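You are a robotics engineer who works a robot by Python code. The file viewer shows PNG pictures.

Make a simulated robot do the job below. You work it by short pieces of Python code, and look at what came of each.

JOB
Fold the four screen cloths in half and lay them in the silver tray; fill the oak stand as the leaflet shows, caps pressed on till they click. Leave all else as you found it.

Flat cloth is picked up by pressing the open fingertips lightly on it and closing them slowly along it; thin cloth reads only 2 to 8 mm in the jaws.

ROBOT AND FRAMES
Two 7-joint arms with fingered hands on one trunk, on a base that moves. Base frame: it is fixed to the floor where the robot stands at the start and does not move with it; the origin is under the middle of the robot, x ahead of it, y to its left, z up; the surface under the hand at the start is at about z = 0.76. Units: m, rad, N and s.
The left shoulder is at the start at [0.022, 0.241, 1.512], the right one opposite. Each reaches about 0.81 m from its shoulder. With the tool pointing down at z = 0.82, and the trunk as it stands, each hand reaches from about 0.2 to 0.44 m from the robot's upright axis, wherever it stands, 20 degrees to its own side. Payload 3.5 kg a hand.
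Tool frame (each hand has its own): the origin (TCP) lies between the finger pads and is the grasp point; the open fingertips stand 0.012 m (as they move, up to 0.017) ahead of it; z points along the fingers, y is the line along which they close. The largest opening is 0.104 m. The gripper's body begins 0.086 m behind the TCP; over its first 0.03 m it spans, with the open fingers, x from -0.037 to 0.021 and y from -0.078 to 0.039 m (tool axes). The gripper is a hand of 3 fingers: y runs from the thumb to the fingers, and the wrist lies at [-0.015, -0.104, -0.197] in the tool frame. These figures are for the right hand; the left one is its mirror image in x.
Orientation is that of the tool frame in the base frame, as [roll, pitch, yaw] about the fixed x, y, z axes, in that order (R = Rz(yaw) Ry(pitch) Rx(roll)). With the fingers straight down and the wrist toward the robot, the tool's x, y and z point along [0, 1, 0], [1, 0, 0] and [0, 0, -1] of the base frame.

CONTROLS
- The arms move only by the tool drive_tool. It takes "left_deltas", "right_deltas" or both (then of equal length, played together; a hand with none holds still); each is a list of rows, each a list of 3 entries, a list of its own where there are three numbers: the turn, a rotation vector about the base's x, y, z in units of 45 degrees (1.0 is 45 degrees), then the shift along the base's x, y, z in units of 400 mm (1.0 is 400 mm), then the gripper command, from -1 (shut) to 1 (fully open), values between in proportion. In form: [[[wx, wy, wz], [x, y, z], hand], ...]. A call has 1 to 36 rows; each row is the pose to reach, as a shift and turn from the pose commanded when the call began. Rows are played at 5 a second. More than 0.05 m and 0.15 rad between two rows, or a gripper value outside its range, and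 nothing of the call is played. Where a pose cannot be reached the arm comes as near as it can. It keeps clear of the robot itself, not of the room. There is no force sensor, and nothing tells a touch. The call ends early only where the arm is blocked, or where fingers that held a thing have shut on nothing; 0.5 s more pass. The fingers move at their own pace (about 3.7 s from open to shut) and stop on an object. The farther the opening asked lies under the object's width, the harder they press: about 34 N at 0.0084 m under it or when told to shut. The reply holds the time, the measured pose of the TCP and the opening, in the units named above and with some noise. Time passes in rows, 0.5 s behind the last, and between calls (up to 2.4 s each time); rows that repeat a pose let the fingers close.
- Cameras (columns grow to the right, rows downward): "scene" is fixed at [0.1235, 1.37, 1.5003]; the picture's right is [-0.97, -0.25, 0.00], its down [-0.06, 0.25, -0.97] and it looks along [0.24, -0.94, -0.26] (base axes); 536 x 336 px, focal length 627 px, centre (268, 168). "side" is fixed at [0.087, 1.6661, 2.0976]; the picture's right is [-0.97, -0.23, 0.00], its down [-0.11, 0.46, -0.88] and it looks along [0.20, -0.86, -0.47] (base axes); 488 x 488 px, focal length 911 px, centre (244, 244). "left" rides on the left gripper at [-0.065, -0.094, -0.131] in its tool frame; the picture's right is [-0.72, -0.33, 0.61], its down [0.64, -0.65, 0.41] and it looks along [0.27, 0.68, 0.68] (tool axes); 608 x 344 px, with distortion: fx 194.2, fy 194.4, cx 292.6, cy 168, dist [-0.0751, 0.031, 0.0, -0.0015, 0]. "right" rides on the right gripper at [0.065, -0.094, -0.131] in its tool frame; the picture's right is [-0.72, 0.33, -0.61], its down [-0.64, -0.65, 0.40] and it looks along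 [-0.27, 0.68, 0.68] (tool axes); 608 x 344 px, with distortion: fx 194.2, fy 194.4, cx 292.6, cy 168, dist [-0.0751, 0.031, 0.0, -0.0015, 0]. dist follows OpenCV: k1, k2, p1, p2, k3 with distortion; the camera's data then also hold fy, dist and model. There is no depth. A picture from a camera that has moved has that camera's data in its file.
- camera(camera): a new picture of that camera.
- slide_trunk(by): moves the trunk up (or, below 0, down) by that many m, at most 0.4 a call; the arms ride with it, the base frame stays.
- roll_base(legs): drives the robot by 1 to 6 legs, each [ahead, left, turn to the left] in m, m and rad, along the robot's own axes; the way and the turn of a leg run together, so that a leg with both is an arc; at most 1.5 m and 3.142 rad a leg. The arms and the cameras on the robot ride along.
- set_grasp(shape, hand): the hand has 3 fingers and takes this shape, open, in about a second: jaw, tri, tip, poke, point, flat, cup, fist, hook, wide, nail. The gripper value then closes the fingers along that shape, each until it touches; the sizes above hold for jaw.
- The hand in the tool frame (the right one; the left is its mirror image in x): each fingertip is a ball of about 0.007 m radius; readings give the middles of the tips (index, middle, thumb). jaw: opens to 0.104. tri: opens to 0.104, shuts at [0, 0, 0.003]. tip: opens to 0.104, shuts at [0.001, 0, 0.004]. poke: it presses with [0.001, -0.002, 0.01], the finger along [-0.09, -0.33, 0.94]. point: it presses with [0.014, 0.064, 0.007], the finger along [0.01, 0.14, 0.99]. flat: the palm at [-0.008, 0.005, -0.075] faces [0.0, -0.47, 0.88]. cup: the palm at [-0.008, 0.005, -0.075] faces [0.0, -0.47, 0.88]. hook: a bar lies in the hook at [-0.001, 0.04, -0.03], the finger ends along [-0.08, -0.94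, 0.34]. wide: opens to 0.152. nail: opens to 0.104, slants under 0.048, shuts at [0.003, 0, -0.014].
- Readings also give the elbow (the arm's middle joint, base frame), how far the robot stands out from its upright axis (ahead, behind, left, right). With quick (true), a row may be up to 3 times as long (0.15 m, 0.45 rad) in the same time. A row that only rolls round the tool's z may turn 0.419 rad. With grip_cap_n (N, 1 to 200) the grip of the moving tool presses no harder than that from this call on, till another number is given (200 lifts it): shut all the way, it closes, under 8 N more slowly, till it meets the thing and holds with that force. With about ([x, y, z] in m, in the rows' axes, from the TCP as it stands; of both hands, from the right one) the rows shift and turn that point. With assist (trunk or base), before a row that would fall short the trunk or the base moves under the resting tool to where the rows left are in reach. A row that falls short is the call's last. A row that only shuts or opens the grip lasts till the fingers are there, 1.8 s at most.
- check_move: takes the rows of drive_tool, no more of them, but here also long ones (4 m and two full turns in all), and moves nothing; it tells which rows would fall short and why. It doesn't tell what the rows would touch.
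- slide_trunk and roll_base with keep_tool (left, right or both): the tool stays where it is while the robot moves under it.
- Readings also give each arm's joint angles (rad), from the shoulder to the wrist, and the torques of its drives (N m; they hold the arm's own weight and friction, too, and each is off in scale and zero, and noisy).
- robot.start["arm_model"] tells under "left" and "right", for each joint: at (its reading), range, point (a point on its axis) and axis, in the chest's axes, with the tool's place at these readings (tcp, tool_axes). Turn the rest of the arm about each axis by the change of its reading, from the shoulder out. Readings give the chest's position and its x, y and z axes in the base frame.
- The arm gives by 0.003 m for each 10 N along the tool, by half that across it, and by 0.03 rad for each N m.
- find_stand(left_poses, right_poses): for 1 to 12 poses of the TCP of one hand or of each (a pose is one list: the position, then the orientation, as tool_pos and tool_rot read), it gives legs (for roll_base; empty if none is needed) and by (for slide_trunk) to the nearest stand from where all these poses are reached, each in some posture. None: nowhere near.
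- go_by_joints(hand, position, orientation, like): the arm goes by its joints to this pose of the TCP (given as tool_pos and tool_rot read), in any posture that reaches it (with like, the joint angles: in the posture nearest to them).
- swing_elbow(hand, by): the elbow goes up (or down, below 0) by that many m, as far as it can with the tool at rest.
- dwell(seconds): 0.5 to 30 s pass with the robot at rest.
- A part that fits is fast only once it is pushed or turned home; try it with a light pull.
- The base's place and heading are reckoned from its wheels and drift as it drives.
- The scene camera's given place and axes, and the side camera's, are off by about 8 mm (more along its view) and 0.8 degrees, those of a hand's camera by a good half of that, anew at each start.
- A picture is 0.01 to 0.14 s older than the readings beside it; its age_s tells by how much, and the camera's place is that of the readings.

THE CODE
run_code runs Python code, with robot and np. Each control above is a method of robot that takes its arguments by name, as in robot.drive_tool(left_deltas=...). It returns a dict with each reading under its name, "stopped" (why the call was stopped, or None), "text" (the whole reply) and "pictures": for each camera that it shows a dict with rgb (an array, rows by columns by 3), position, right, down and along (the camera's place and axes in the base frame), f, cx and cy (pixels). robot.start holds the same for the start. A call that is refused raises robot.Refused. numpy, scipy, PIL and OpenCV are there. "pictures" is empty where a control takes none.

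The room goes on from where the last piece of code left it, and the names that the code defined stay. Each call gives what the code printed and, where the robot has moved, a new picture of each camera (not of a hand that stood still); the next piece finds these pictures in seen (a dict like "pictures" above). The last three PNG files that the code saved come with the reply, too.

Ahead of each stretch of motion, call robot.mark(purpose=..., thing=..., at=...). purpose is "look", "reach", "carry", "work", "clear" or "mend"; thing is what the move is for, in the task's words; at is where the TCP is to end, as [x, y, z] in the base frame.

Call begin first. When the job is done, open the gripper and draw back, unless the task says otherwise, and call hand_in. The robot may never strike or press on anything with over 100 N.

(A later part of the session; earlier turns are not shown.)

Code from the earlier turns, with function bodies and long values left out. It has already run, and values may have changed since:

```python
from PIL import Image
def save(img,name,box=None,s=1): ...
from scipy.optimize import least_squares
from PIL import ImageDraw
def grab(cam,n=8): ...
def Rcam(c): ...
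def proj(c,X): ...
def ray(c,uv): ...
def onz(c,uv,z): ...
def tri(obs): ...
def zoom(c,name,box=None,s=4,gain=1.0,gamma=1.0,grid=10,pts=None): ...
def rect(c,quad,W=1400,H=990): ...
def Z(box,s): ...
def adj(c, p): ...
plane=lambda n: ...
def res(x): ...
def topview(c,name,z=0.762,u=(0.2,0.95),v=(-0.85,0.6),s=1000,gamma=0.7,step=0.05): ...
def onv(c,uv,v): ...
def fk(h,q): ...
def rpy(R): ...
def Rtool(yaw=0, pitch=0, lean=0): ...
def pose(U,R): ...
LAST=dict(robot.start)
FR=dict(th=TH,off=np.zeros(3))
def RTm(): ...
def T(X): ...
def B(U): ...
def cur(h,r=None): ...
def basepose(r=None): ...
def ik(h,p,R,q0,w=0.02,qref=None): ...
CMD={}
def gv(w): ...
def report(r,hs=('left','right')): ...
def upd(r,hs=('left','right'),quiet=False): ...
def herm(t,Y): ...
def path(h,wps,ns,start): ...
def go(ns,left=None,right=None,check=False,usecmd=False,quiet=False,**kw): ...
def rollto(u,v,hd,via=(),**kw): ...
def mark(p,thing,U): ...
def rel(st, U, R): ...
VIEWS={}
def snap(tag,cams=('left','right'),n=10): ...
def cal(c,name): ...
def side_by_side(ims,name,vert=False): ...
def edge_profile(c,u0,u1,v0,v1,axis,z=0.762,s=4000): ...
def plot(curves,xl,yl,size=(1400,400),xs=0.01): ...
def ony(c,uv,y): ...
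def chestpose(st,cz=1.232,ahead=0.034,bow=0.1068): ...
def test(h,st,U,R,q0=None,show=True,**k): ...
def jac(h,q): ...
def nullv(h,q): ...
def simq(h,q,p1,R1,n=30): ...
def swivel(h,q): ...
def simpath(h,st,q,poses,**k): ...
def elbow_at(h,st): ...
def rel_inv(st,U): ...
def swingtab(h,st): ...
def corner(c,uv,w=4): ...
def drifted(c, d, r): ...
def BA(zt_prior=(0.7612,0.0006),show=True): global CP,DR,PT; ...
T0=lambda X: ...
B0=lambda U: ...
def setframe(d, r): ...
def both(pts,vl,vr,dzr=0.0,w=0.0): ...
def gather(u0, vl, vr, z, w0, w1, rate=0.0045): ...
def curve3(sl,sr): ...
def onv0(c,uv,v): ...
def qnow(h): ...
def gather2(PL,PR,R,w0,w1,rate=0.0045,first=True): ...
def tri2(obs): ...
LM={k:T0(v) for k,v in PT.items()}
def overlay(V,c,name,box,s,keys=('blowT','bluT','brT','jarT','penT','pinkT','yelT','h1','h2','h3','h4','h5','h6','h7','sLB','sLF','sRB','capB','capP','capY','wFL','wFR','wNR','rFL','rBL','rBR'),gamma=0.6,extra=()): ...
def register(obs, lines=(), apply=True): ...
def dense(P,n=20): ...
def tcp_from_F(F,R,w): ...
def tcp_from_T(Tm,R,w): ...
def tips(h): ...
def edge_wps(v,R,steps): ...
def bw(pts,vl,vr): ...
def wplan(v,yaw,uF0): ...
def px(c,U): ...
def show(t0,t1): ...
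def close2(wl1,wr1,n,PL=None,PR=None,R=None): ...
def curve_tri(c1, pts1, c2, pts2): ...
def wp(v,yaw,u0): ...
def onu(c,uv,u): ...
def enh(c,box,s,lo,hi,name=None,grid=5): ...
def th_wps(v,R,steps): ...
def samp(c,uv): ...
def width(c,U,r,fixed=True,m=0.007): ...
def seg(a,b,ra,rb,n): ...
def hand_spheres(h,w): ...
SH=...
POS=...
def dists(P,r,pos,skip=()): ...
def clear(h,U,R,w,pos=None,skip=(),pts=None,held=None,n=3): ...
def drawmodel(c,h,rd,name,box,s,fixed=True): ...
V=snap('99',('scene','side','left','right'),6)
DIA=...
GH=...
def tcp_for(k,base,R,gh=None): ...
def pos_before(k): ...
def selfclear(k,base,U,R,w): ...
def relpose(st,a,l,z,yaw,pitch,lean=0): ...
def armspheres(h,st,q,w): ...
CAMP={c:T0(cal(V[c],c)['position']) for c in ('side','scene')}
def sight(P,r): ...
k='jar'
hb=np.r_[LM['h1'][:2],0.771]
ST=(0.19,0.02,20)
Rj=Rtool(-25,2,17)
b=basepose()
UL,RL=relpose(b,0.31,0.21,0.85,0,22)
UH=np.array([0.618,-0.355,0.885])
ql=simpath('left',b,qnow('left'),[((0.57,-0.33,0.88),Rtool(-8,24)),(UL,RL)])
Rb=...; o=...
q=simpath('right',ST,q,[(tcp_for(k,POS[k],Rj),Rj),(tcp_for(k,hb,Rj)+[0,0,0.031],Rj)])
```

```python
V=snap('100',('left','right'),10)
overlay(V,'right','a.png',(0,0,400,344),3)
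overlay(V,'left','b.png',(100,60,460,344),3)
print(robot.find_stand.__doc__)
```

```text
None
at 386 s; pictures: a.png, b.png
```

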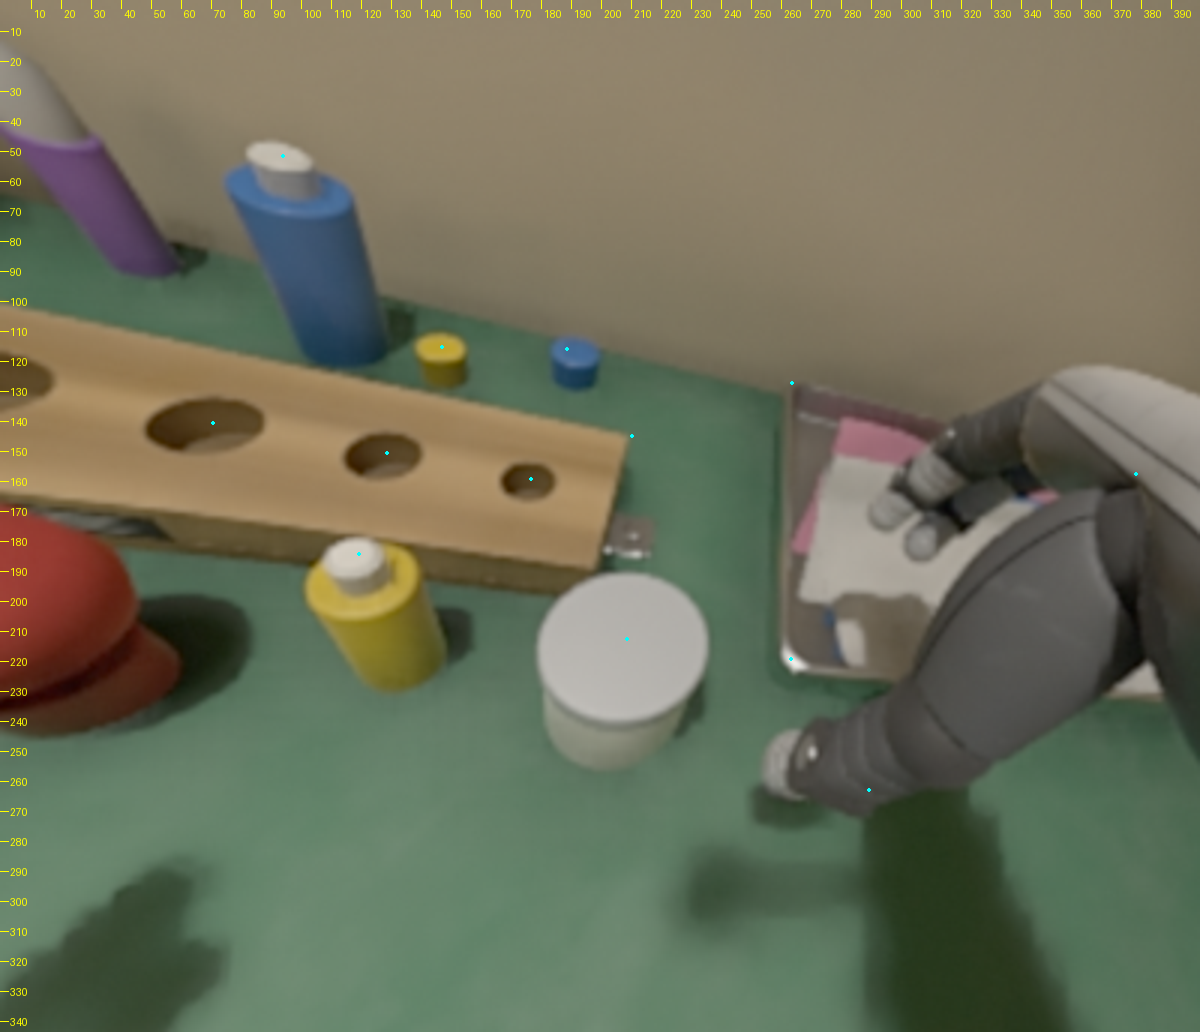

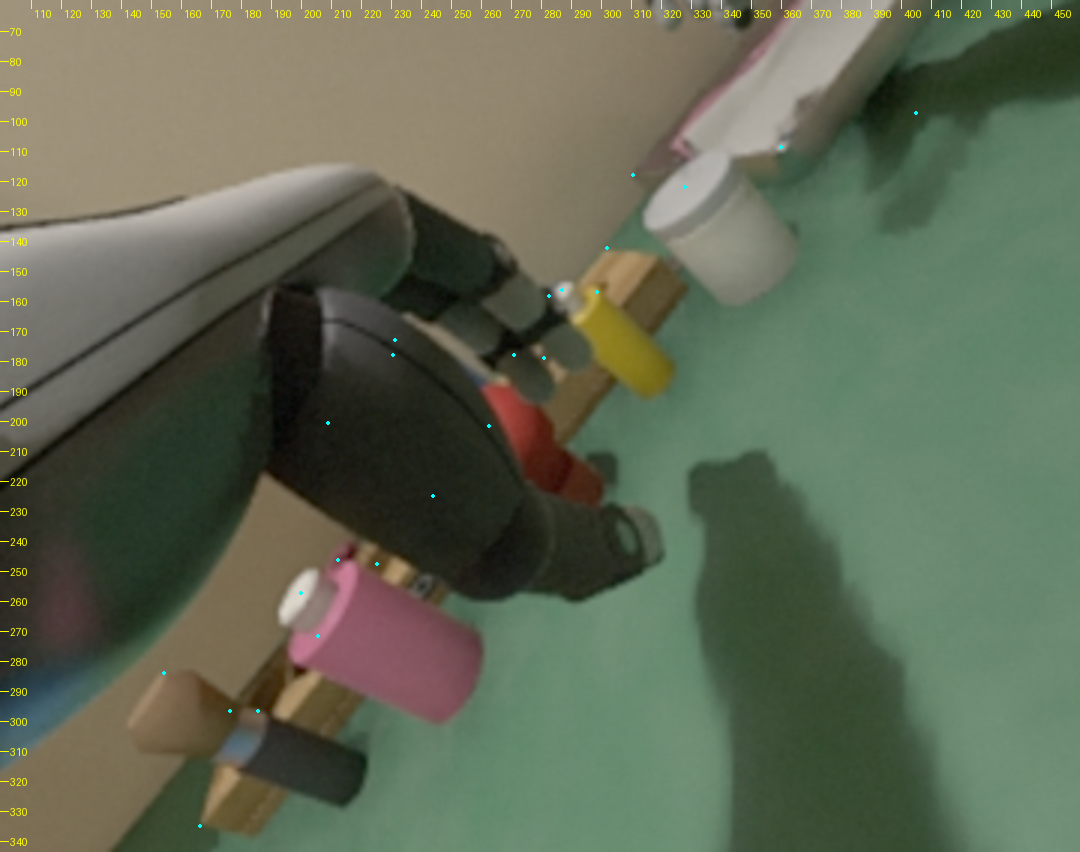

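```python
mark('reach','jar for the oak stand',UH)
r=rollto(*ST,keep_tool='right')
print(r['text'][:300])
```

```text
t 392.6 stopped None base [ 0.197  0.019 18.922] chest z 1.2333 out [0.36, 0.24, 0.56, 0.57]
  left [0.4195 0.3181 0.8498] z-axis [ 0.349  0.122 -0.929] y-axis [0.879 0.302 0.37 ] w 0.048 elbow [0.109 0.507 1.058] q [ 0.16  1.05 -1.27  2.45 -0.72 -1.34  1.58] 
     tips [[-0.0062, 0.0309, 0.0047], [0.0114, 0.032, 0.0039], [0.0, -0.0321, 0.0032]] tau [3.18, 3.57, 3.05, 5.18, -0.86, 0.07, 0.02]
  right [ 0.6151 -0.3629  0.8854] z-axis [ 0.157  0.25  -0.955] y-axis [ 0.898 -0.438  0.033] w 0.0756 elbow [ 0.218 -0.448  1.121] q [-1.03  0.7   0.78  2.27  0.59 -0.78  1.08] 
     tips [[0.0058, 0.0454, 0.0042], [-0.0102, 0.045, 0.0038], [0.0002, -0.0451, 0.0029]] tau [-2.14, 3.88, 5.53, 3.48, -0.33, 0.48, 0.12]
time_s: 392.6
left_tool_pos: [0.4966, 0.1528, 0.8498]
left_tool_rot: [2.763, -0.002, 1.551]
left_gripper_width: 0.048
left_shape: jaw
left_fingertips: [[-0.0062, 0.0309, 0.0047], [0.0114, 0.032, 0.0039], [0.0, -0.0321, 0.0032]]
left_joint angles: [0.164, 1.049, -1.272, 2.454, -0.723, -1.335, 1.58]
l
at 393 s; pictures: scene, right, left, side
```

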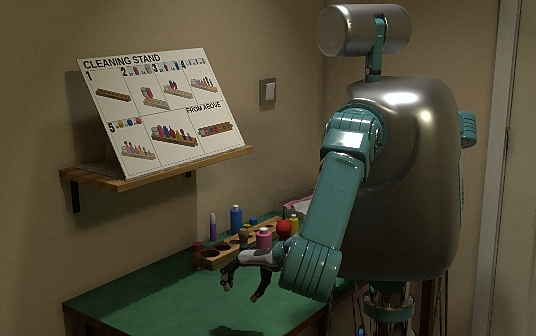

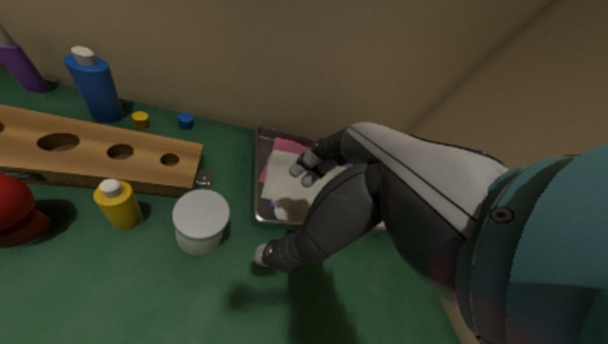

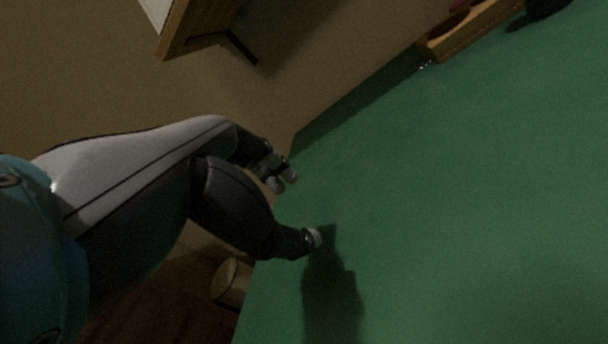

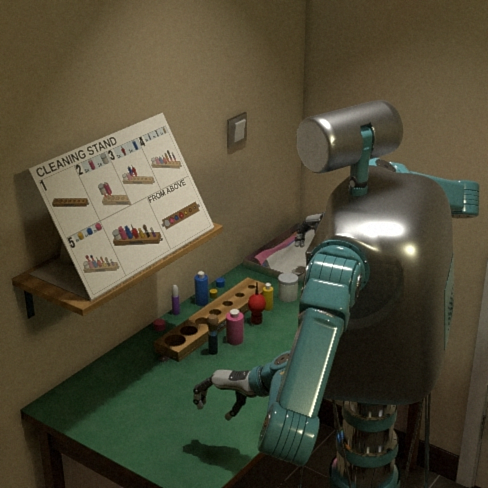

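```python
from scipy.ndimage import map_coordinates, gaussian_filter1d
V=snap('101',('right','side','scene'),16)
def prof(img,P,N,ts,tang=(-0.6,0,0.6)):
    Tn=np.stack([-N[:,1],N[:,0]],1); out=0
    for a in tang:
        X=P[:,None]+a*Tn[:,None]+ts[None,:,None]*N[:,None]
        out=out+np.stack([map_coordinates(img[...,ch],[X[...,1],X[...,0]],order=3,mode='nearest',prefilter=False) for ch in range(3)],-1)
    return out/len(tang)
from scipy.ndimage import spline_filter
def spl(c):
    if 'spl' not in c: c['spl']=np.stack([spline_filter(c['f32'][...,i].astype(float),3) for i in range(3)],-1)
    return c['spl']
def findedge(c,P,N,rng,wcol=None):
    ts=np.arange(-rng-1.5,rng+1.51,0.25); pr=prof(spl(c),P,N,ts)
    g=gaussian_filter1d(pr,1.6,axis=1,order=1)*4
    m=np.linalg.norm(g,axis=2) if wcol is None else np.abs(g@np.array(wcol,float))
    mm=m.copy(); pk=np.zeros_like(m,bool); pk[:,1:-1]=(m[:,1:-1]>=m[:,:-2])&(m[:,1:-1]>=m[:,2:]); mm[~pk]=0; mm[:,np.abs(ts)>rng]=0
    i=np.clip(mm.argmax(1),1,len(ts)-2); j=np.arange(len(P)); a,b_,c_=m[j,i-1],m[j,i],m[j,i+1]
    t=ts[i]+0.25*np.clip(0.5*(a-c_)/(a-2*b_+c_-1e-9),-1,1)
    return t,mm[j,i]
def axes_of(ax):
    ax=np.array(ax,float); ax/=np.linalg.norm(ax); e1=np.array([1,0,0.])-ax*ax[0]; e1/=np.linalg.norm(e1); return e1,np.cross(ax,e1),ax
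def circ(C,r,a0=0,a1=360,n=40,ax=(0,0,1)):
    e1,e2,_=axes_of(ax); a=np.radians(np.linspace(a0,a1,n,endpoint=(a1-a0)<360))
    return np.array(C)+r*(np.outer(np.cos(a),e1)+np.outer(np.sin(a),e2)), -np.outer(np.sin(a),e1)+np.outer(np.cos(a),e2)
def silh(cp,C,r,h0,h1,side,n=12,ax=(0,0,1)):
    e1,e2,ax=axes_of(ax); d=cp-np.array(C); D=np.hypot(d@e1,d@e2); a=np.arctan2(d@e2,d@e1)+side*np.arccos(r/D)   # side +1: to the camera's right
    return np.array(C)+r*(np.cos(a)*e1+np.sin(a)*e2)+np.outer(np.linspace(h0,h1,n),ax), np.tile(ax,(n,1))
def az(cp,C): return np.degrees(np.arctan2(cp[1]-C[1],cp[0]-C[0]))
class Cam:
    def __init__(s,V,name): s.raw=V[name]; s.name=name; s.fixed=name in('side','scene')
    def c(s): return cal(s.raw,s.name)
    def pos(s): return (T0 if s.fixed else T)(s.c()['position'])
    def pj(s,U): return proj(s.c(),(B0 if s.fixed else B)(np.atleast_2d(U)))
    def onz(s,uv,z): return (T0 if s.fixed else T)(onz(s.c(),uv,z))
def curvepx(cam,X,Tn):
    P=cam.pj(X); D=cam.pj(X+Tn*1e-4)-P; D/=np.linalg.norm(D,axis=1)[:,None]; return P,np.stack([D[:,1],-D[:,0]],1)
def efit(model,x0,rngs=(4,2,1.2),prior=None,ming=4,show=None,quiet=False):
    # model(x) -> list of (cam, points, tangents)
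    x=np.array(x0,float)
    for rng in rngs:
        E=[]
        for cam,X,Tn in model(x):
            P,N=curvepx(cam,X,Tn); t,g=findedge(cam.raw,P,N,rng); H,W=cam.raw['f32'].shape[:2]
            ok=(g>ming)&(P[:,0]>3)&(P[:,0]<W-4)&(P[:,1]>3)&(P[:,1]<H-4); E.append((P+t[:,None]*N,N,ok))
        def f(x,split=False):
            r=[((cam.pj(X)-e)*N).sum(1)[ok] for (cam,X,Tn),(e,N,ok) in zip(model(x),E)]
            if split: return r
            return np.concatenate(r+([prior(x)] if prior else []))
        s=least_squares(f,x,loss='soft_l1',f_scale=0.3,x_scale=1e-3,diff_step=None); x=s.x
    rs=f(x,True)
    if not quiet: print('fit',x.round(4),'| n,mean,sd',[(len(r),round(float(np.median(r)),2),round(float(1.48*np.median(np.abs(r-np.median(r)))),2)) for r in rs if len(r)])
    global EDG; EDG=[(m[0],e[0][e[2]],m[0].pj(m[1])) for m,e in zip(model(x),E)]
    if show: showfit(show)
    return x
def showfit(name,cam=None,s=None,gamma=0.7,pad=14):
    cam=cam or EDG[0][0]; Ee=np.vstack([e for c_,e,p in EDG if c_ is cam]); Pp=np.vstack([p for c_,e,p in EDG if c_ is cam]); H,W=cam.raw['f32'].shape[:2]
    box=(int(max(Pp[:,0].min()-pad,0)),int(max(Pp[:,1].min()-pad,0)),int(min(Pp[:,0].max()+pad,W)),int(min(Pp[:,1].max()+pad,H)))
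    s=s or max(2,min(10,int(1000/max(box[2]-box[0],box[3]-box[1])))); zoom(cam.raw,name,box,s,gamma=gamma,pts=Pp)
    im=Image.open(name); d=ImageDraw.Draw(im)
    for u,v in Ee: x,y=(u+0.5-box[0])*s,(v+0.5-box[1])*s; d.ellipse([x-1,y-1,x+1,y+1],fill=(255,0,0))
    im.save(name)
cr=Cam(V,'right'); ZS=0.7927
HD={'h1':0.055,'h2':0.0465,'h3':0.040,'h4':0.0324,'h5':0.028,'h6':0.025,'h7':0.022}
overlay(V,'right','a.png',(0,0,300,280),4)
```

```text
at 393 s; pictures: a.png
```

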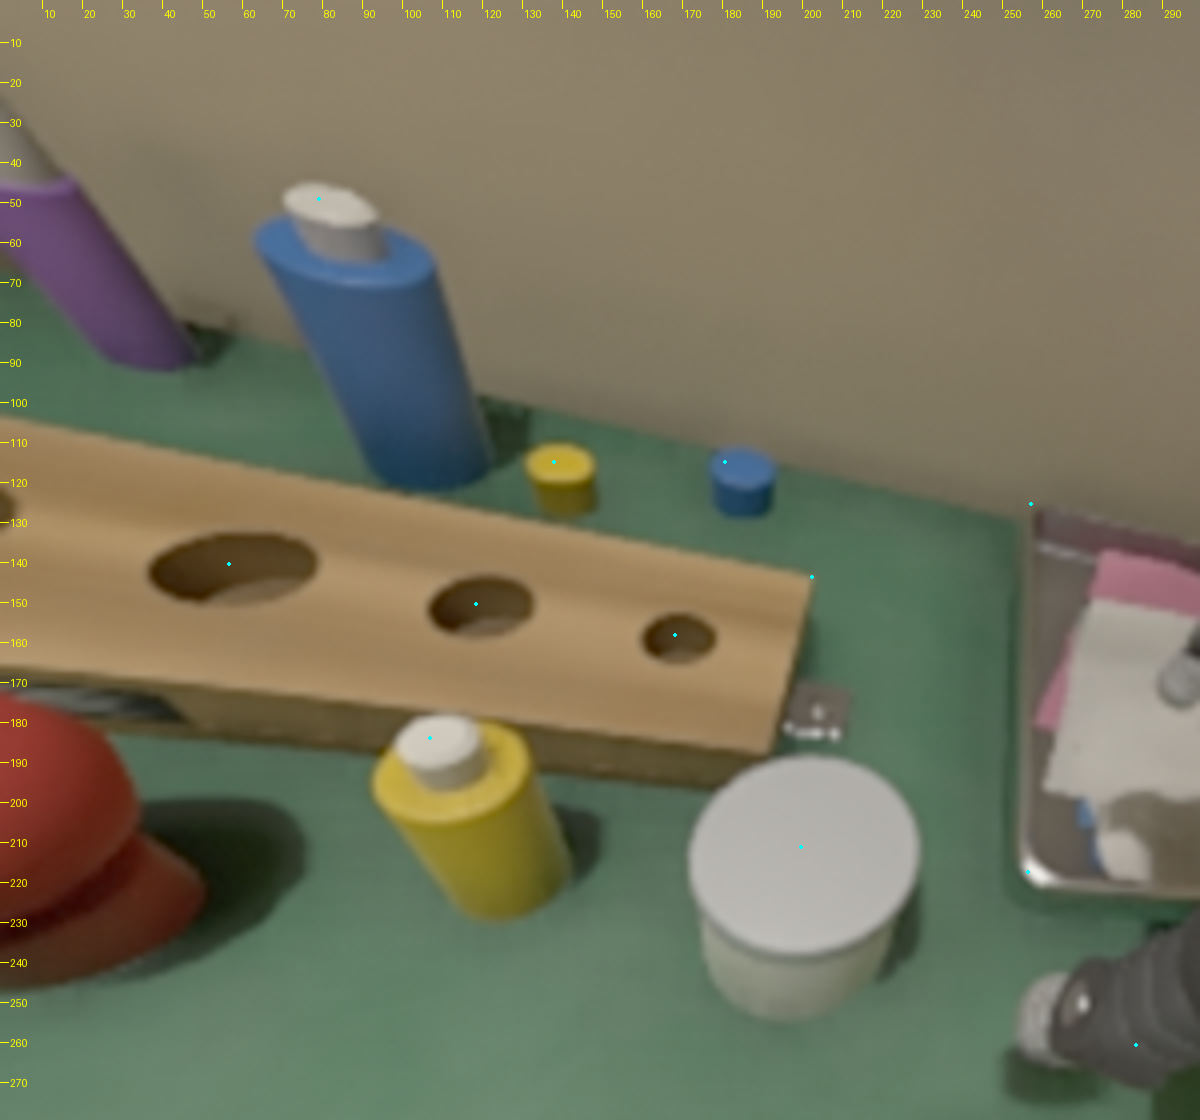

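```python
def fithole(cam,k,a0=0,a1=360,x0=None,show=None,z=None,quiet=False):
    z=ZS if z is None else z
    return efit(lambda x:[(cam,*circ([x[0],x[1],z],x[2],a0,a1,48))],[*LM[k][:2],HD[k]/2] if x0 is None else x0,show=show,quiet=quiet)
HF={}
for k in ('h5','h6','h7'):
    HF[k]=fithole(cr,k); print(k,((HF[k][:2]-LM[k][:2])*1000).round(1),'D',round(HF[k][2]*2000,1))
    x=HF[k]; a=az(cr.pos(),x)+180
    d=efit(lambda y:[(cr,*circ([x[0],x[1],y[0]],x[2],a-28,a+28,14))],[ZS-0.019],rngs=(2.5,1.5),ming=2); print(' depth',ZS-d[0])
a=az(cr.pos(),POS['jar']); cp=cr.pos()
def jm(x):
    C=np.array([x[0],x[1],0.76])
    return [(cr,*circ(C+[0,0,x[3]],x[4],a+80,a+280,30)),(cr,*circ(C+[0,0,x[3]],x[4],a-60,a+60,16)),(cr,*circ(C,x[2],a-75,a+75,24)),(cr,*silh(cp,C,x[2],0.004,0.04,1)),(cr,*silh(cp,C,x[2],0.004,0.04,-1))]
xj=efit(jm,[0.628,-0.294,0.026,0.066,0.0265],show='a.png')
```

```text
fit [ 0.7156 -0.1294  0.0148] | n,mean,sd [(48, 0.0, 0.16)]
h5 [-0.8 -2.3] D 29.5
fit [0.7719] | n,mean,sd [(14, 0.0, 0.26)]
 depth 0.020830190367862378
fit [ 0.7157 -0.1849  0.013 ] | n,mean,sd [(48, -0.0, 0.17)]
h6 [-0.7 -2.1] D 26.0
fit [0.7718] | n,mean,sd [(14, -0.02, 0.21)]
 depth 0.02090384195152495
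fit [ 0.7156 -0.2405  0.011 ] | n,mean,sd [(48, 0.03, 0.16)]
h7 [-1.2 -1.8] D 21.9
fit [0.7717] | n,mean,sd [(13, 0.09, 0.21)]
 depth 0.02100432622931736
fit [ 0.6305 -0.2948  0.0274  0.0626  0.028 ] | n,mean,sd [(30, -0.02, 0.15), (16, 0.01, 0.2), (22, 0.04, 0.27), (9, 0.15, 0.13), (10, 0.06, 0.1)]
at 393 s; pictures: a.png
```

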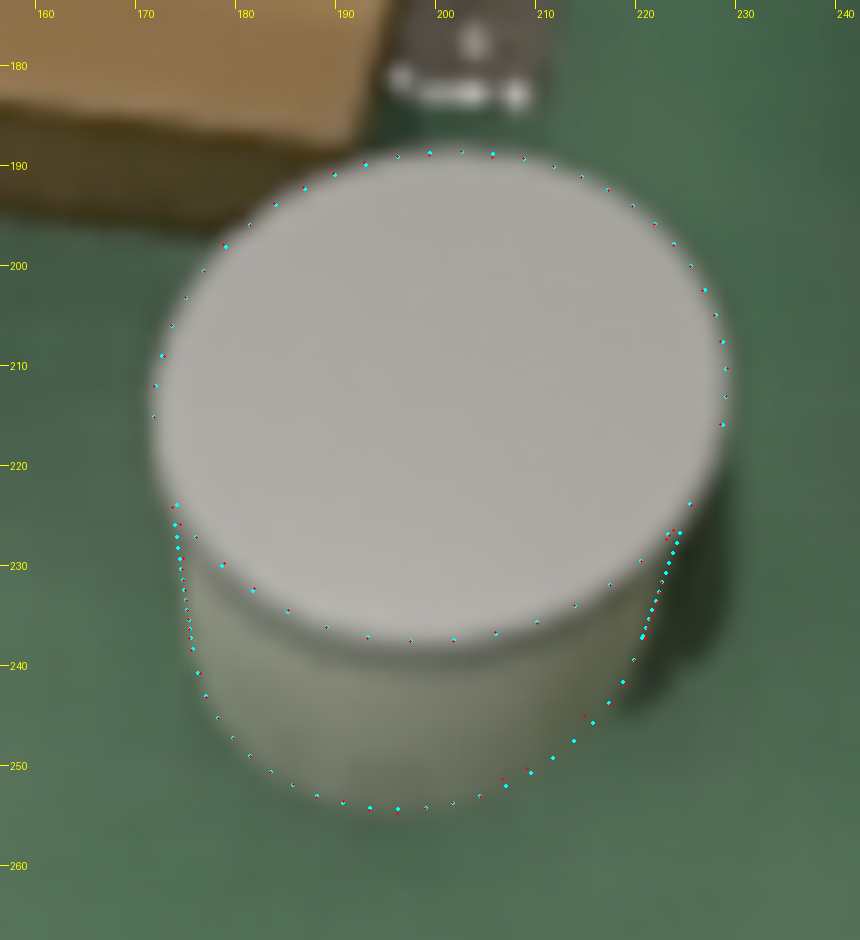

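```python
def shiftframe(d):
    FR['off']=FR['off']-RTm()@np.array([d[0],d[1],0.])
    for h in ('left','right'): CMD[h]=cur(h)
shiftframe((0.0009,0.0021)); print(basepose())
cl=Cam(VIEWS['100'],'left'); cs=Cam(V,'side')
def jarside(cam,x):
    C=np.array([x[0],x[1],0.76]); cp=cam.pos(); a=az(cp,C)
    return [(cam,*circ(C+[0,0,x[3]],x[4],a+100,a+260,20)),(cam,*circ(C+[0,0,x[3]],x[4],a-60,a+60,16)),(cam,*circ(C,x[2],a-70,a+70,20)),(cam,*silh(cp,C,x[2],0.004,0.045,1)),(cam,*silh(cp,C,x[2],0.004,0.045,-1))]
xl=efit(lambda x:jarside(cl,x),[0.628,-0.293,0.0265,0.065,0.027],rngs=(2.5,1.5,1),show='a.png')
xs=efit(lambda x:jarside(cs,x),[0.628,-0.293,0.0265,0.065,0.027],rngs=(1.5,1,1),ming=2,show='b.png')
cp=cr.pos(); a=az(cp,POS['jar'])
xj=efit(jm,[0.631,-0.293,0.027,0.063,0.028])
```

```text
[ 0.1978729   0.02110057 18.9224374 ]
fit [ 0.6347 -0.2925  0.0274  0.0636  0.0291] | n,mean,sd [(19, 0.06, 0.16), (16, 0.01, 0.11), (20, -0.0, 0.21), (11, 0.06, 0.13), (12, -0.04, 0.1)]
fit [ 0.6322 -0.298   0.0275  0.062   0.028 ] | n,mean,sd [(20, 0.01, 0.14), (16, 0.01, 0.08), (18, 0.05, 0.21), (12, 0.08, 0.07), (12, 0.01, 0.15)]
fit [ 0.6313 -0.2927  0.0274  0.0627  0.028 ] | n,mean,sd [(30, -0.02, 0.16), (16, 0.04, 0.16), (21, 0.05, 0.31), (9, 0.14, 0.12), (10, 0.05, 0.1)]
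at 393 s; pictures: a.png, b.png
```

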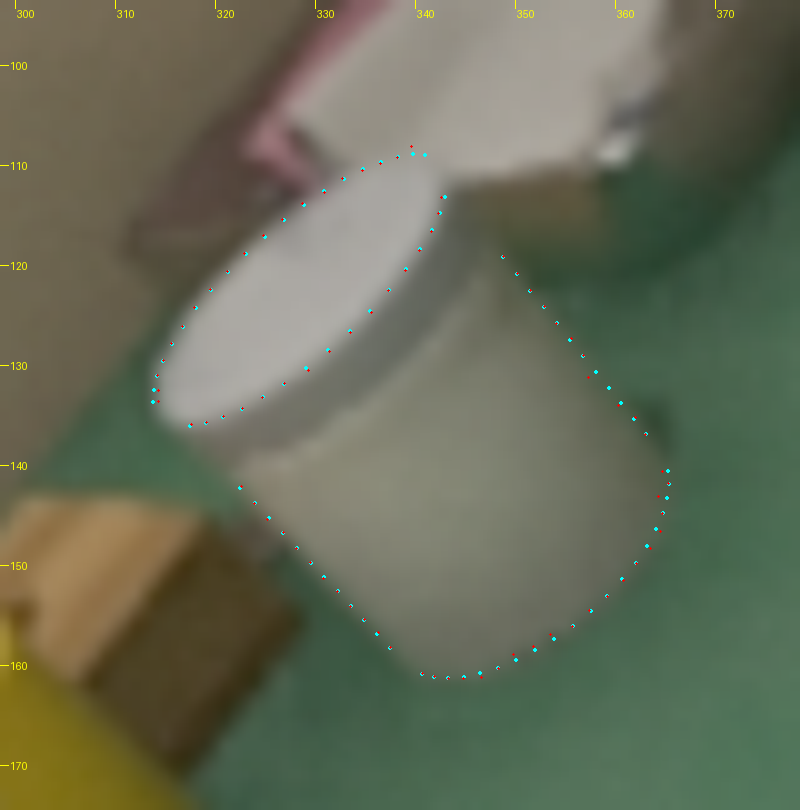

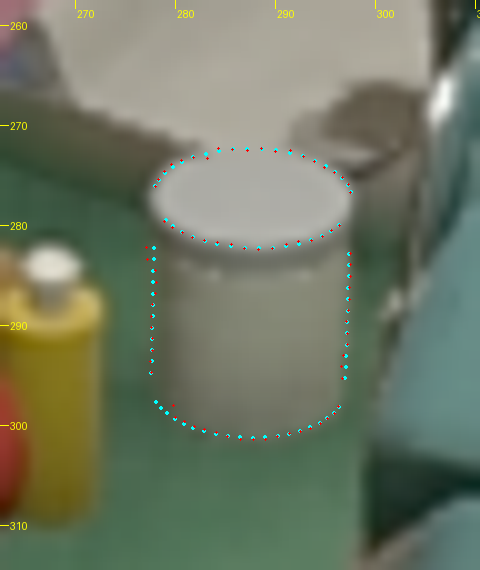

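```python
POS['jar']=np.array([0.6305,-0.293,0.76]); DIA['jar']=0.0545; SH['jar']=[(0,0.064,0.028)]
Rj=Rtool(-25,1,18)
Ug=tcp_for('jar',POS['jar'],Rj); xh=Rj[:,0]*[1,1,0]; xh/=np.linalg.norm(xh)
print(Ug,clear('right',Ug,Rj,0.075,skip=('jar',)))
mark('reach','jar',Ug)
r=go([3,4],right=[(Ug-0.024*xh+[0,0,0.052],Rj,0.075),(Ug+[0,0,0.012],Rj,0.075)])
V=snap('102',('right','side'),12)
zoom(V['right'],'a.png',(150,100,400,320),4,gamma=0.7)
```

```text
[ 0.63078435 -0.29222722  0.80694613] [(25, 'stand', 'tip'), (26, 'tray', 'finger'), (34, 'table', 'tip')]
t 394.3 stopped None base [ 0.198  0.021 18.922] chest z 1.2338 out [0.36, 0.24, 0.55, 0.51]
  right [ 0.6304 -0.2925  0.8187] z-axis [ 0.148  0.272 -0.951] y-axis [ 0.907 -0.421  0.021] w 0.0756 elbow [ 0.239 -0.404  1.042] q [-0.69  0.59  0.4   2.2   0.3  -0.86  1.09] 
     tips [[0.0058, 0.0454, 0.0042], [-0.0102, 0.045, 0.0038], [0.0002, -0.0451, 0.0029]] tau [-1.45, 4.32, 4.82, 4.54, -0.23, 0.7, 0.03]
at 394 s; pictures: scene, right, side, a.png
```

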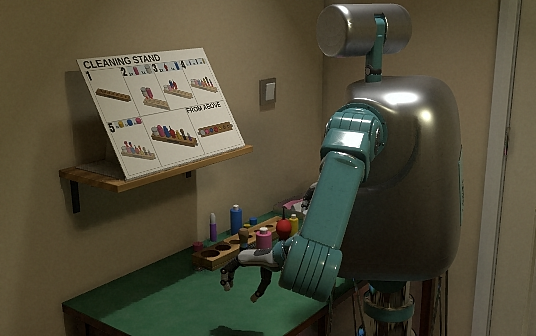

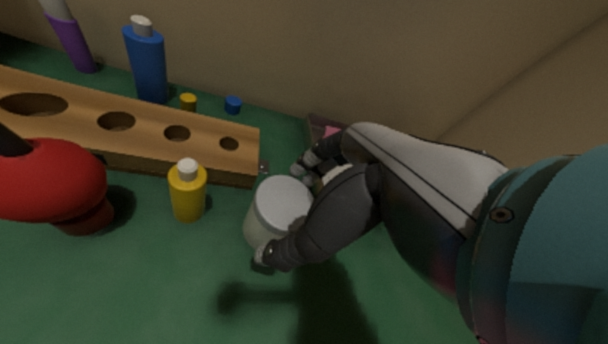

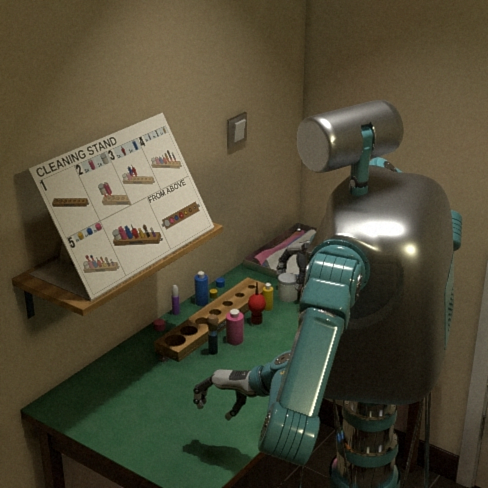

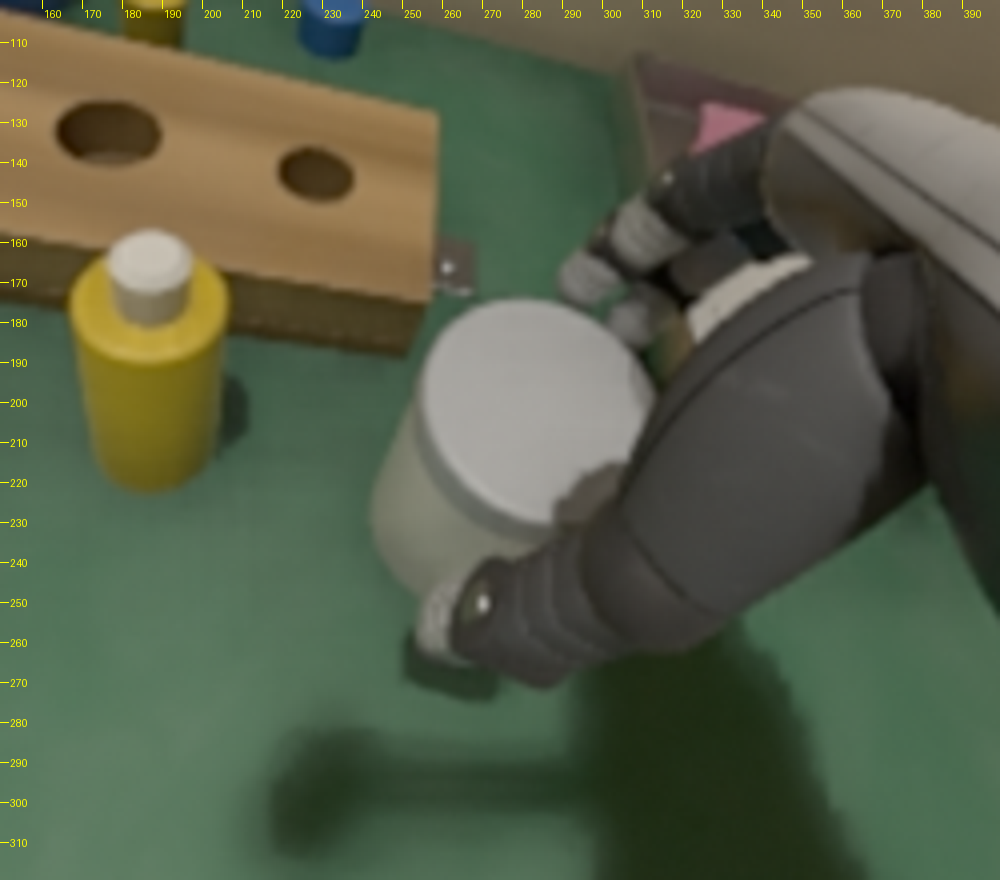

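```python
c1=Cam(VIEWS['101'],'right'); c2=Cam(VIEWS['102'],'right')
for k in ('h4','h5','h6','h7'):
    x=fithole(c2,k,quiet=True); print(k,((x[:2]-LM[k][:2])*1000).round(1),'D',round(x[2]*2000,1))
    if k!='h4':
        y=efit(lambda x:[(c,*circ([x[0],x[1],x[3]],x[2],0,360,48)) for c in (c1,c2)],[*x,ZS],rngs=(2,1.2)); 
def jm2(x):
    C=np.array([x[0],x[1],x[5]]); Ct=np.array([x[0],x[1],x[3]]); out=[]
    cp=c1.pos(); a=az(cp,C)
    out+=[(c1,*circ(Ct,x[4],a+80,a+280,30)),(c1,*circ(Ct,x[4],a-60,a+60,16)),(c1,*circ(C,x[2],a-75,a+75,24)),(c1,*silh(cp,C,x[2],0.004,0.04,1)),(c1,*silh(cp,C,x[2],0.004,0.04,-1))]
    cp=c2.pos(); a=az(cp,C)
    out+=[(c2,*circ(Ct,x[4],a+170,a+280,20)),(c2,*circ(Ct,x[4],a-70,a+5,12)),(c2,*circ(C,x[2],a-78,a-20,12)),(c2,*silh(cp,C,x[2],0.004,0.04,-1))]
    return out
xj=efit(jm2,[0.631,-0.293,0.0274,0.8227,0.028,0.76],rngs=(2.5,1.5,1)); showfit('a.png',c2)
p,R=cur('right'); print('axis in tool',(R.T@(np.array([xj[0],xj[1],p[2]-0.0035])-p)).round(4))
```

```text
h4 [-0.1 -0.7] D 33.0
h5 [-0.4  0.3] D 29.5
fit [ 0.7191 -0.1249  0.015   0.7895] | n,mean,sd [(48, -0.03, 0.21), (48, 0.04, 0.2)]
h6 [-0.3  0.5] D 25.9
fit [ 0.7186 -0.1816  0.0131  0.7902] | n,mean,sd [(48, -0.01, 0.17), (48, 0.01, 0.14)]
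h7 [-0.7  0.9] D 21.9
fit [ 0.718  -0.2379  0.0111  0.7907] | n,mean,sd [(48, 0.02, 0.17), (48, 0.01, 0.14)]
fit [ 0.6303 -0.2928  0.0271  0.8248  0.0277  0.762 ] | n,mean,sd [(30, -0.02, 0.16), (16, 0.05, 0.16), (21, -0.02, 0.3), (9, 0.2, 0.13), (10, -0.01, 0.09), (20, 0.02, 0.12), (12, 0.01, 0.1), (12, -0.06, 0.22), (12, 0.02, 0.23)]
axis in tool [-0.0013 -0.      0.0033]
at 394 s; pictures: a.png
```

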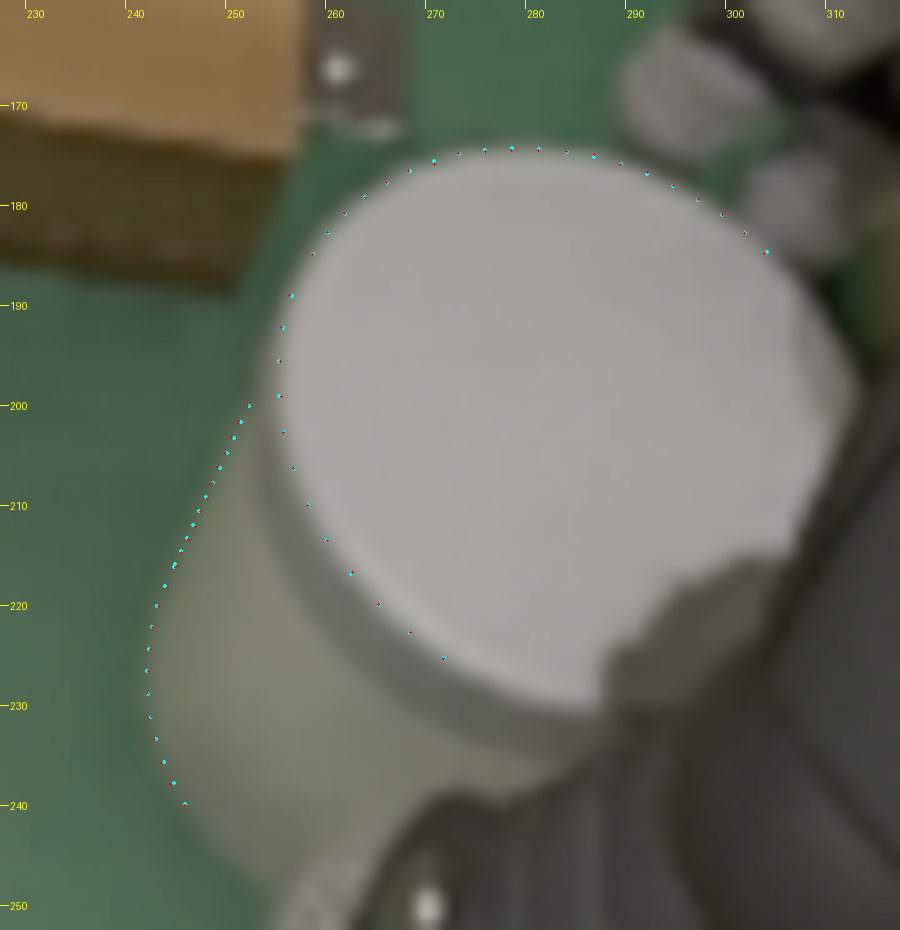

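```python
print(gv(0.0),gv(0.104))
POS['jar']=np.array([0.6303,-0.2928,0.76]); Ug=tcp_for('jar',POS['jar'],Rj)
mark('reach','jar',Ug)
r=go([2,1],right=[(Ug,Rj,0.066),(Ug,Rj,0.0)],grip_cap_n=10)
V=snap('103',('right','side'),12)
zoom(V['right'],'a.png',(200,130,360,290),6,gamma=0.7)
```

```text
-1.0 1.0
t 396.6 stopped None base [ 0.198  0.021 18.922] chest z 1.2338 out [0.36, 0.24, 0.55, 0.5]
  right [ 0.6306 -0.2919  0.8071] z-axis [ 0.142  0.279 -0.95 ] y-axis [ 0.907 -0.421  0.012] w 0.0465 elbow [ 0.24  -0.402  1.038] q [-0.68  0.58  0.38  2.16  0.3  -0.84  1.08] 
     tips [[0.0061, 0.0329, 0.0046], [-0.0112, 0.0292, 0.0036], [0.0001, -0.0311, 0.0033]] tau [-0.66, 4.41, 4.77, 4.72, -0.27, 0.63, 0.08]
at 397 s; pictures: scene, right, side, a.png
```

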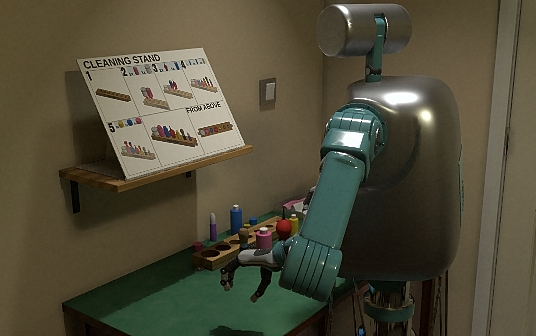

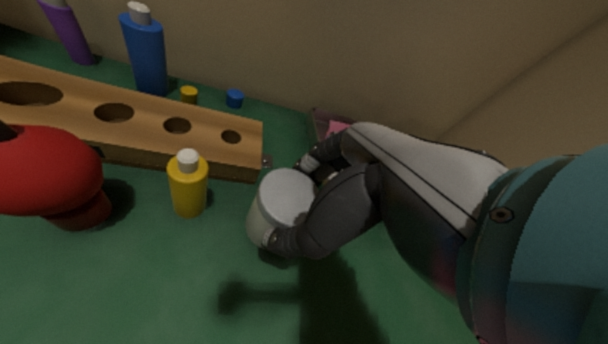

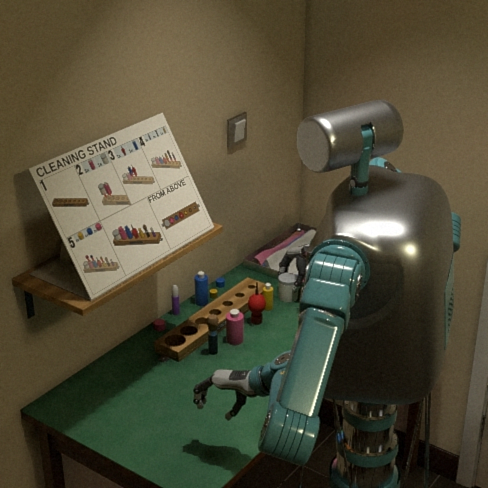

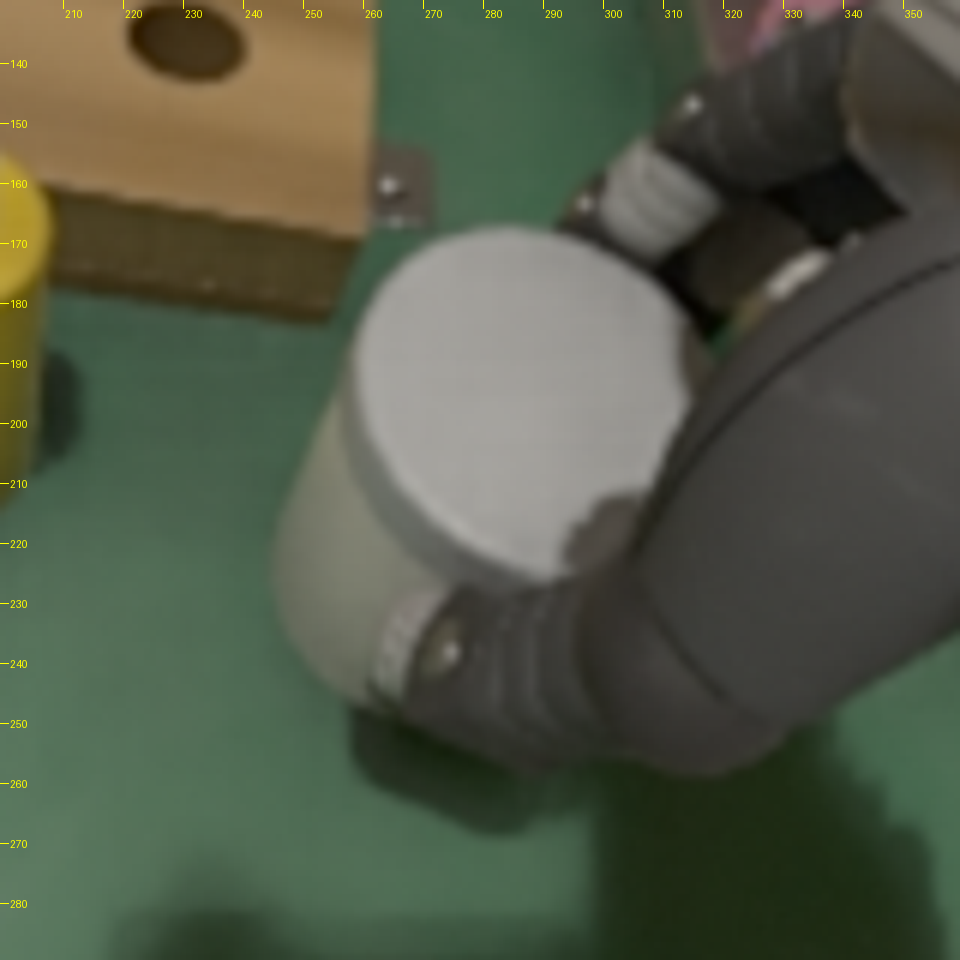

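```python
ps=[robot.camera(camera='right') for i in range(6)]
print(np.array([p['pictures']['right']['position'] for p in ps])); print(np.array([p['pictures']['right']['along'] for p in ps])); print(ps[0].keys()); print(ps[0]['text'][:400])
c3=Cam(VIEWS['103'],'right')
def jarm(cam,Cb,ax,rb=0.0271,rt=0.0277,h=0.0628,arcs=((165,280),(-70,-5),(-78,-22))):
    ax=np.array(ax)/np.linalg.norm(ax); cp=cam.pos(); a=az(cp,Cb); Ct=Cb+h*ax
    return [(cam,*circ(Ct,rt,a+arcs[0][0],a+arcs[0][1],20,ax)),(cam,*circ(Ct,rt,a+arcs[1][0],a+arcs[1][1],12,ax)),(cam,*circ(Cb,rb,a+arcs[2][0],a+arcs[2][1],12,ax)),(cam,*silh(cp,Cb,rb,0.004,0.04,-1,12,ax))]
x=efit(lambda x:jarm(c3,np.array([x[0],x[1],0.762]),[x[2],x[3],1]),[0.6303,-0.2928,0,0],rngs=(2.5,1.5,1),show='a.png')
x=efit(lambda x:jarm(c2,np.array([x[0],x[1],0.762]),[x[2],x[3],1]),[0.6303,-0.2928,0,0],rngs=(2.5,1.5,1))
for k in ('h4','h5','h6','h7'):
    x=fithole(c3,k,quiet=True); print(k,((x[:2]-LM[k][:2])*1000).round(1),'D',round(x[2]*2000,1))
print(tips('right'))
```

```text
[[ 0.4296 -0.4113  0.9509]
 [ 0.4296 -0.4113  0.9509]
 [ 0.4296 -0.4113  0.9509]
 [ 0.4296 -0.4113  0.9509]
 [ 0.4296 -0.4113  0.9509]
 [ 0.4296 -0.4113  0.9509]]
[[ 0.4573 -0.5216 -0.7203]
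 [ 0.4573 -0.5216 -0.7203]
 [ 0.4573 -0.5216 -0.7203]
 [ 0.4573 -0.5216 -0.7203]
 [ 0.4573 -0.5216 -0.7203]
 [ 0.4573 -0.5216 -0.7203]]
dict_keys(['stopped', 'text', 'taken', 'pictures'])
taken
fit [ 0.6294 -0.2925  0.0123  0.0041] | n,mean,sd [(20, 0.03, 0.35), (12, 0.04, 0.17), (12, 0.12, 0.25), (12, -0.02, 0.14)]
fit [ 0.63   -0.2929  0.0069  0.0034] | n,mean,sd [(20, 0.0, 0.11), (12, 0.01, 0.11), (12, 0.02, 0.14), (12, -0.01, 0.13)]
h4 [-0.1 -0.7] D 32.8
h5 [-0.4  0.4] D 29.5
h6 [-0.2  0.8] D 26.0
h7 [-0.8  1.1] D 21.8
[[ 0.6635 -0.2992  0.805 ]
 [ 0.6532 -0.3129  0.8005]
 [ 0.6029 -0.2778  0.8036]]
at 397 s; pictures: a.png
```

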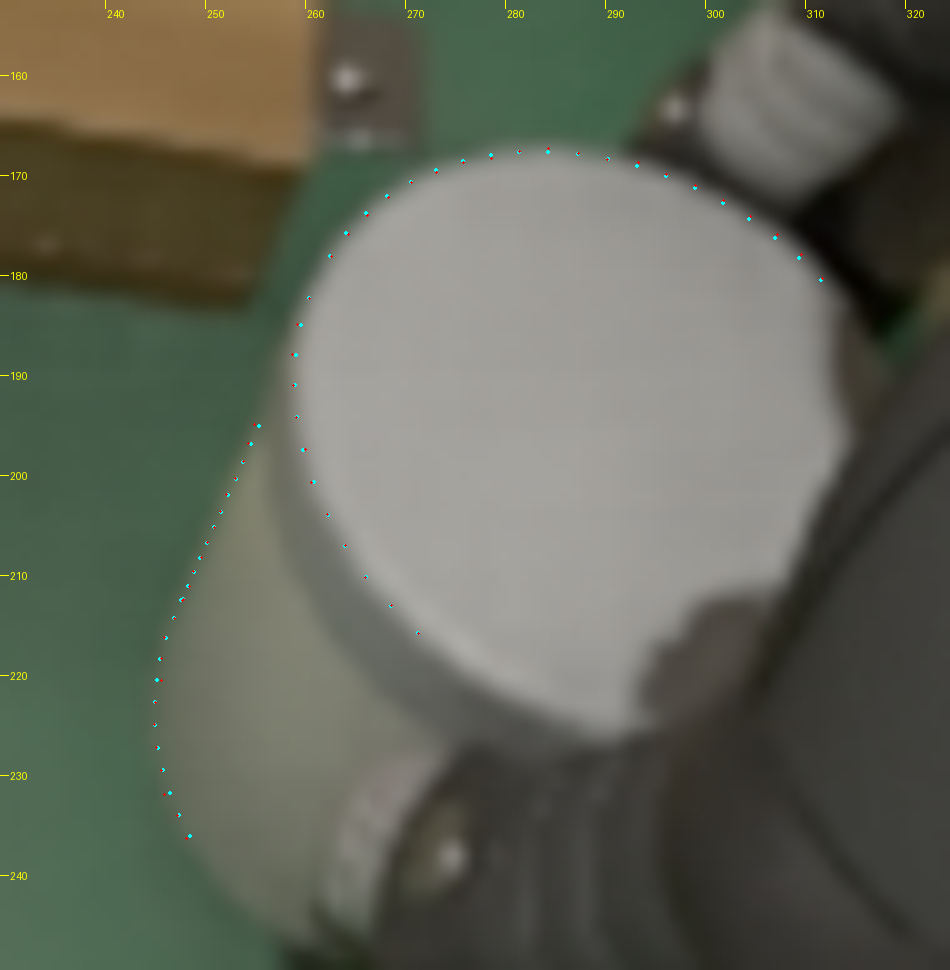

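```python
def sweep(wps,ns,held=None,skip=(),w=None,start=None,n=3,h='right'):
    # least clearance along the path; held=(key, base point in the tool frame)
    rows,e,g,dp,dw,(P,Rs,G)=path(h,wps,ns,start or cur(h)); best={}
    for i,(p,R,g) in enumerate(zip(P,Rs,G)):
        ww=w if w is not None else (g+1)/2*0.104
        for d,k,part in clear(h,p,R,ww,skip=tuple(skip)+((held[0],) if held else ()),held=None if held is None else (held[0],p+R@held[1]),n=8):
            if (k not in best) or d<best[k][0]: best[k]=(d,k,part,i+1)
    print('dp %.3f dw %.2f'%(dp,dw),sorted(best.values())[:n])
p,R=cur('right'); JB=R.T@(np.array([0.630,-0.2927,0.76])-p); print(JB)
def at(base,R,HB): return np.array(base,float)-R@HB
W=[(at((0.634,-0.293,0.792),Rj,JB),Rj,0),(at((0.675,-0.282,0.812),Rj,JB),Rj,0),(at((0.712,-0.235,0.818),Rj,JB),Rj,0)]
sweep(W,[3,2,3],('jar',JB),skip=('table',),w=0.05,n=5)
W2=[(at((0.717,-0.13,0.818),Rj,JB),Rj,0),(at((0.717,0.02,0.806),Rj,JB),Rj,0),(at((0.717,0.097,0.797),Rj,JB),Rj,0)]
sweep(W2,[8,10,6],('jar',JB),skip=('table',),w=0.05,n=6,start=W[-1][:2])
mark('carry','jar to the first hole of the oak stand',at((0.717,0.097,0.772),Rj,JB))
r=go([3,2,3],right=W,usecmd=True)
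V=snap('104',('right','side','scene'),12)
zoom(V['right'],'a.png',(200,130,360,290),6,gamma=0.7)
```

```text
[-0.01563752 -0.00077844  0.04443242]
dp 0.026 dw 0.00 [(11, 'stand', 'held', 4), (31, 'yel', 'held', 7), (33, 'tray', 'finger', 1), (72, 'blow', 'thumb', 8), (77, 'capB', 'held', 8)]
dp 0.017 dw 0.00 [(4, 'stand', 'held', 24), (14, 'brush', 'thumb', 18), (23, 'shelf', 'wrist', 18), (30, 'yel', 'held', 3), (33, 'blow', 'thumb', 6), (35, 'blue', 'tip', 9)]
t 398.7 stopped None base [ 0.198  0.021 18.922] chest z 1.2333 out [0.45, 0.24, 0.55, 0.52]
  right [ 0.7126 -0.234   0.8656] z-axis [ 0.141  0.277 -0.95 ] y-axis [ 0.907 -0.421  0.012] w 0.0456 elbow [ 0.346 -0.401  1.018] q [-0.28  0.74  0.18  2.17  0.32 -1.18  1.2 ] 
     tips [[0.0056, 0.0309, 0.0041], [-0.0112, 0.0292, 0.0036], [0.0001, -0.0311, 0.0033]] tau [3.19, 6.42, 5.63, 4.34, -0.31, 0.71, 0.01]
at 399 s; pictures: scene, right, side, a.png
```

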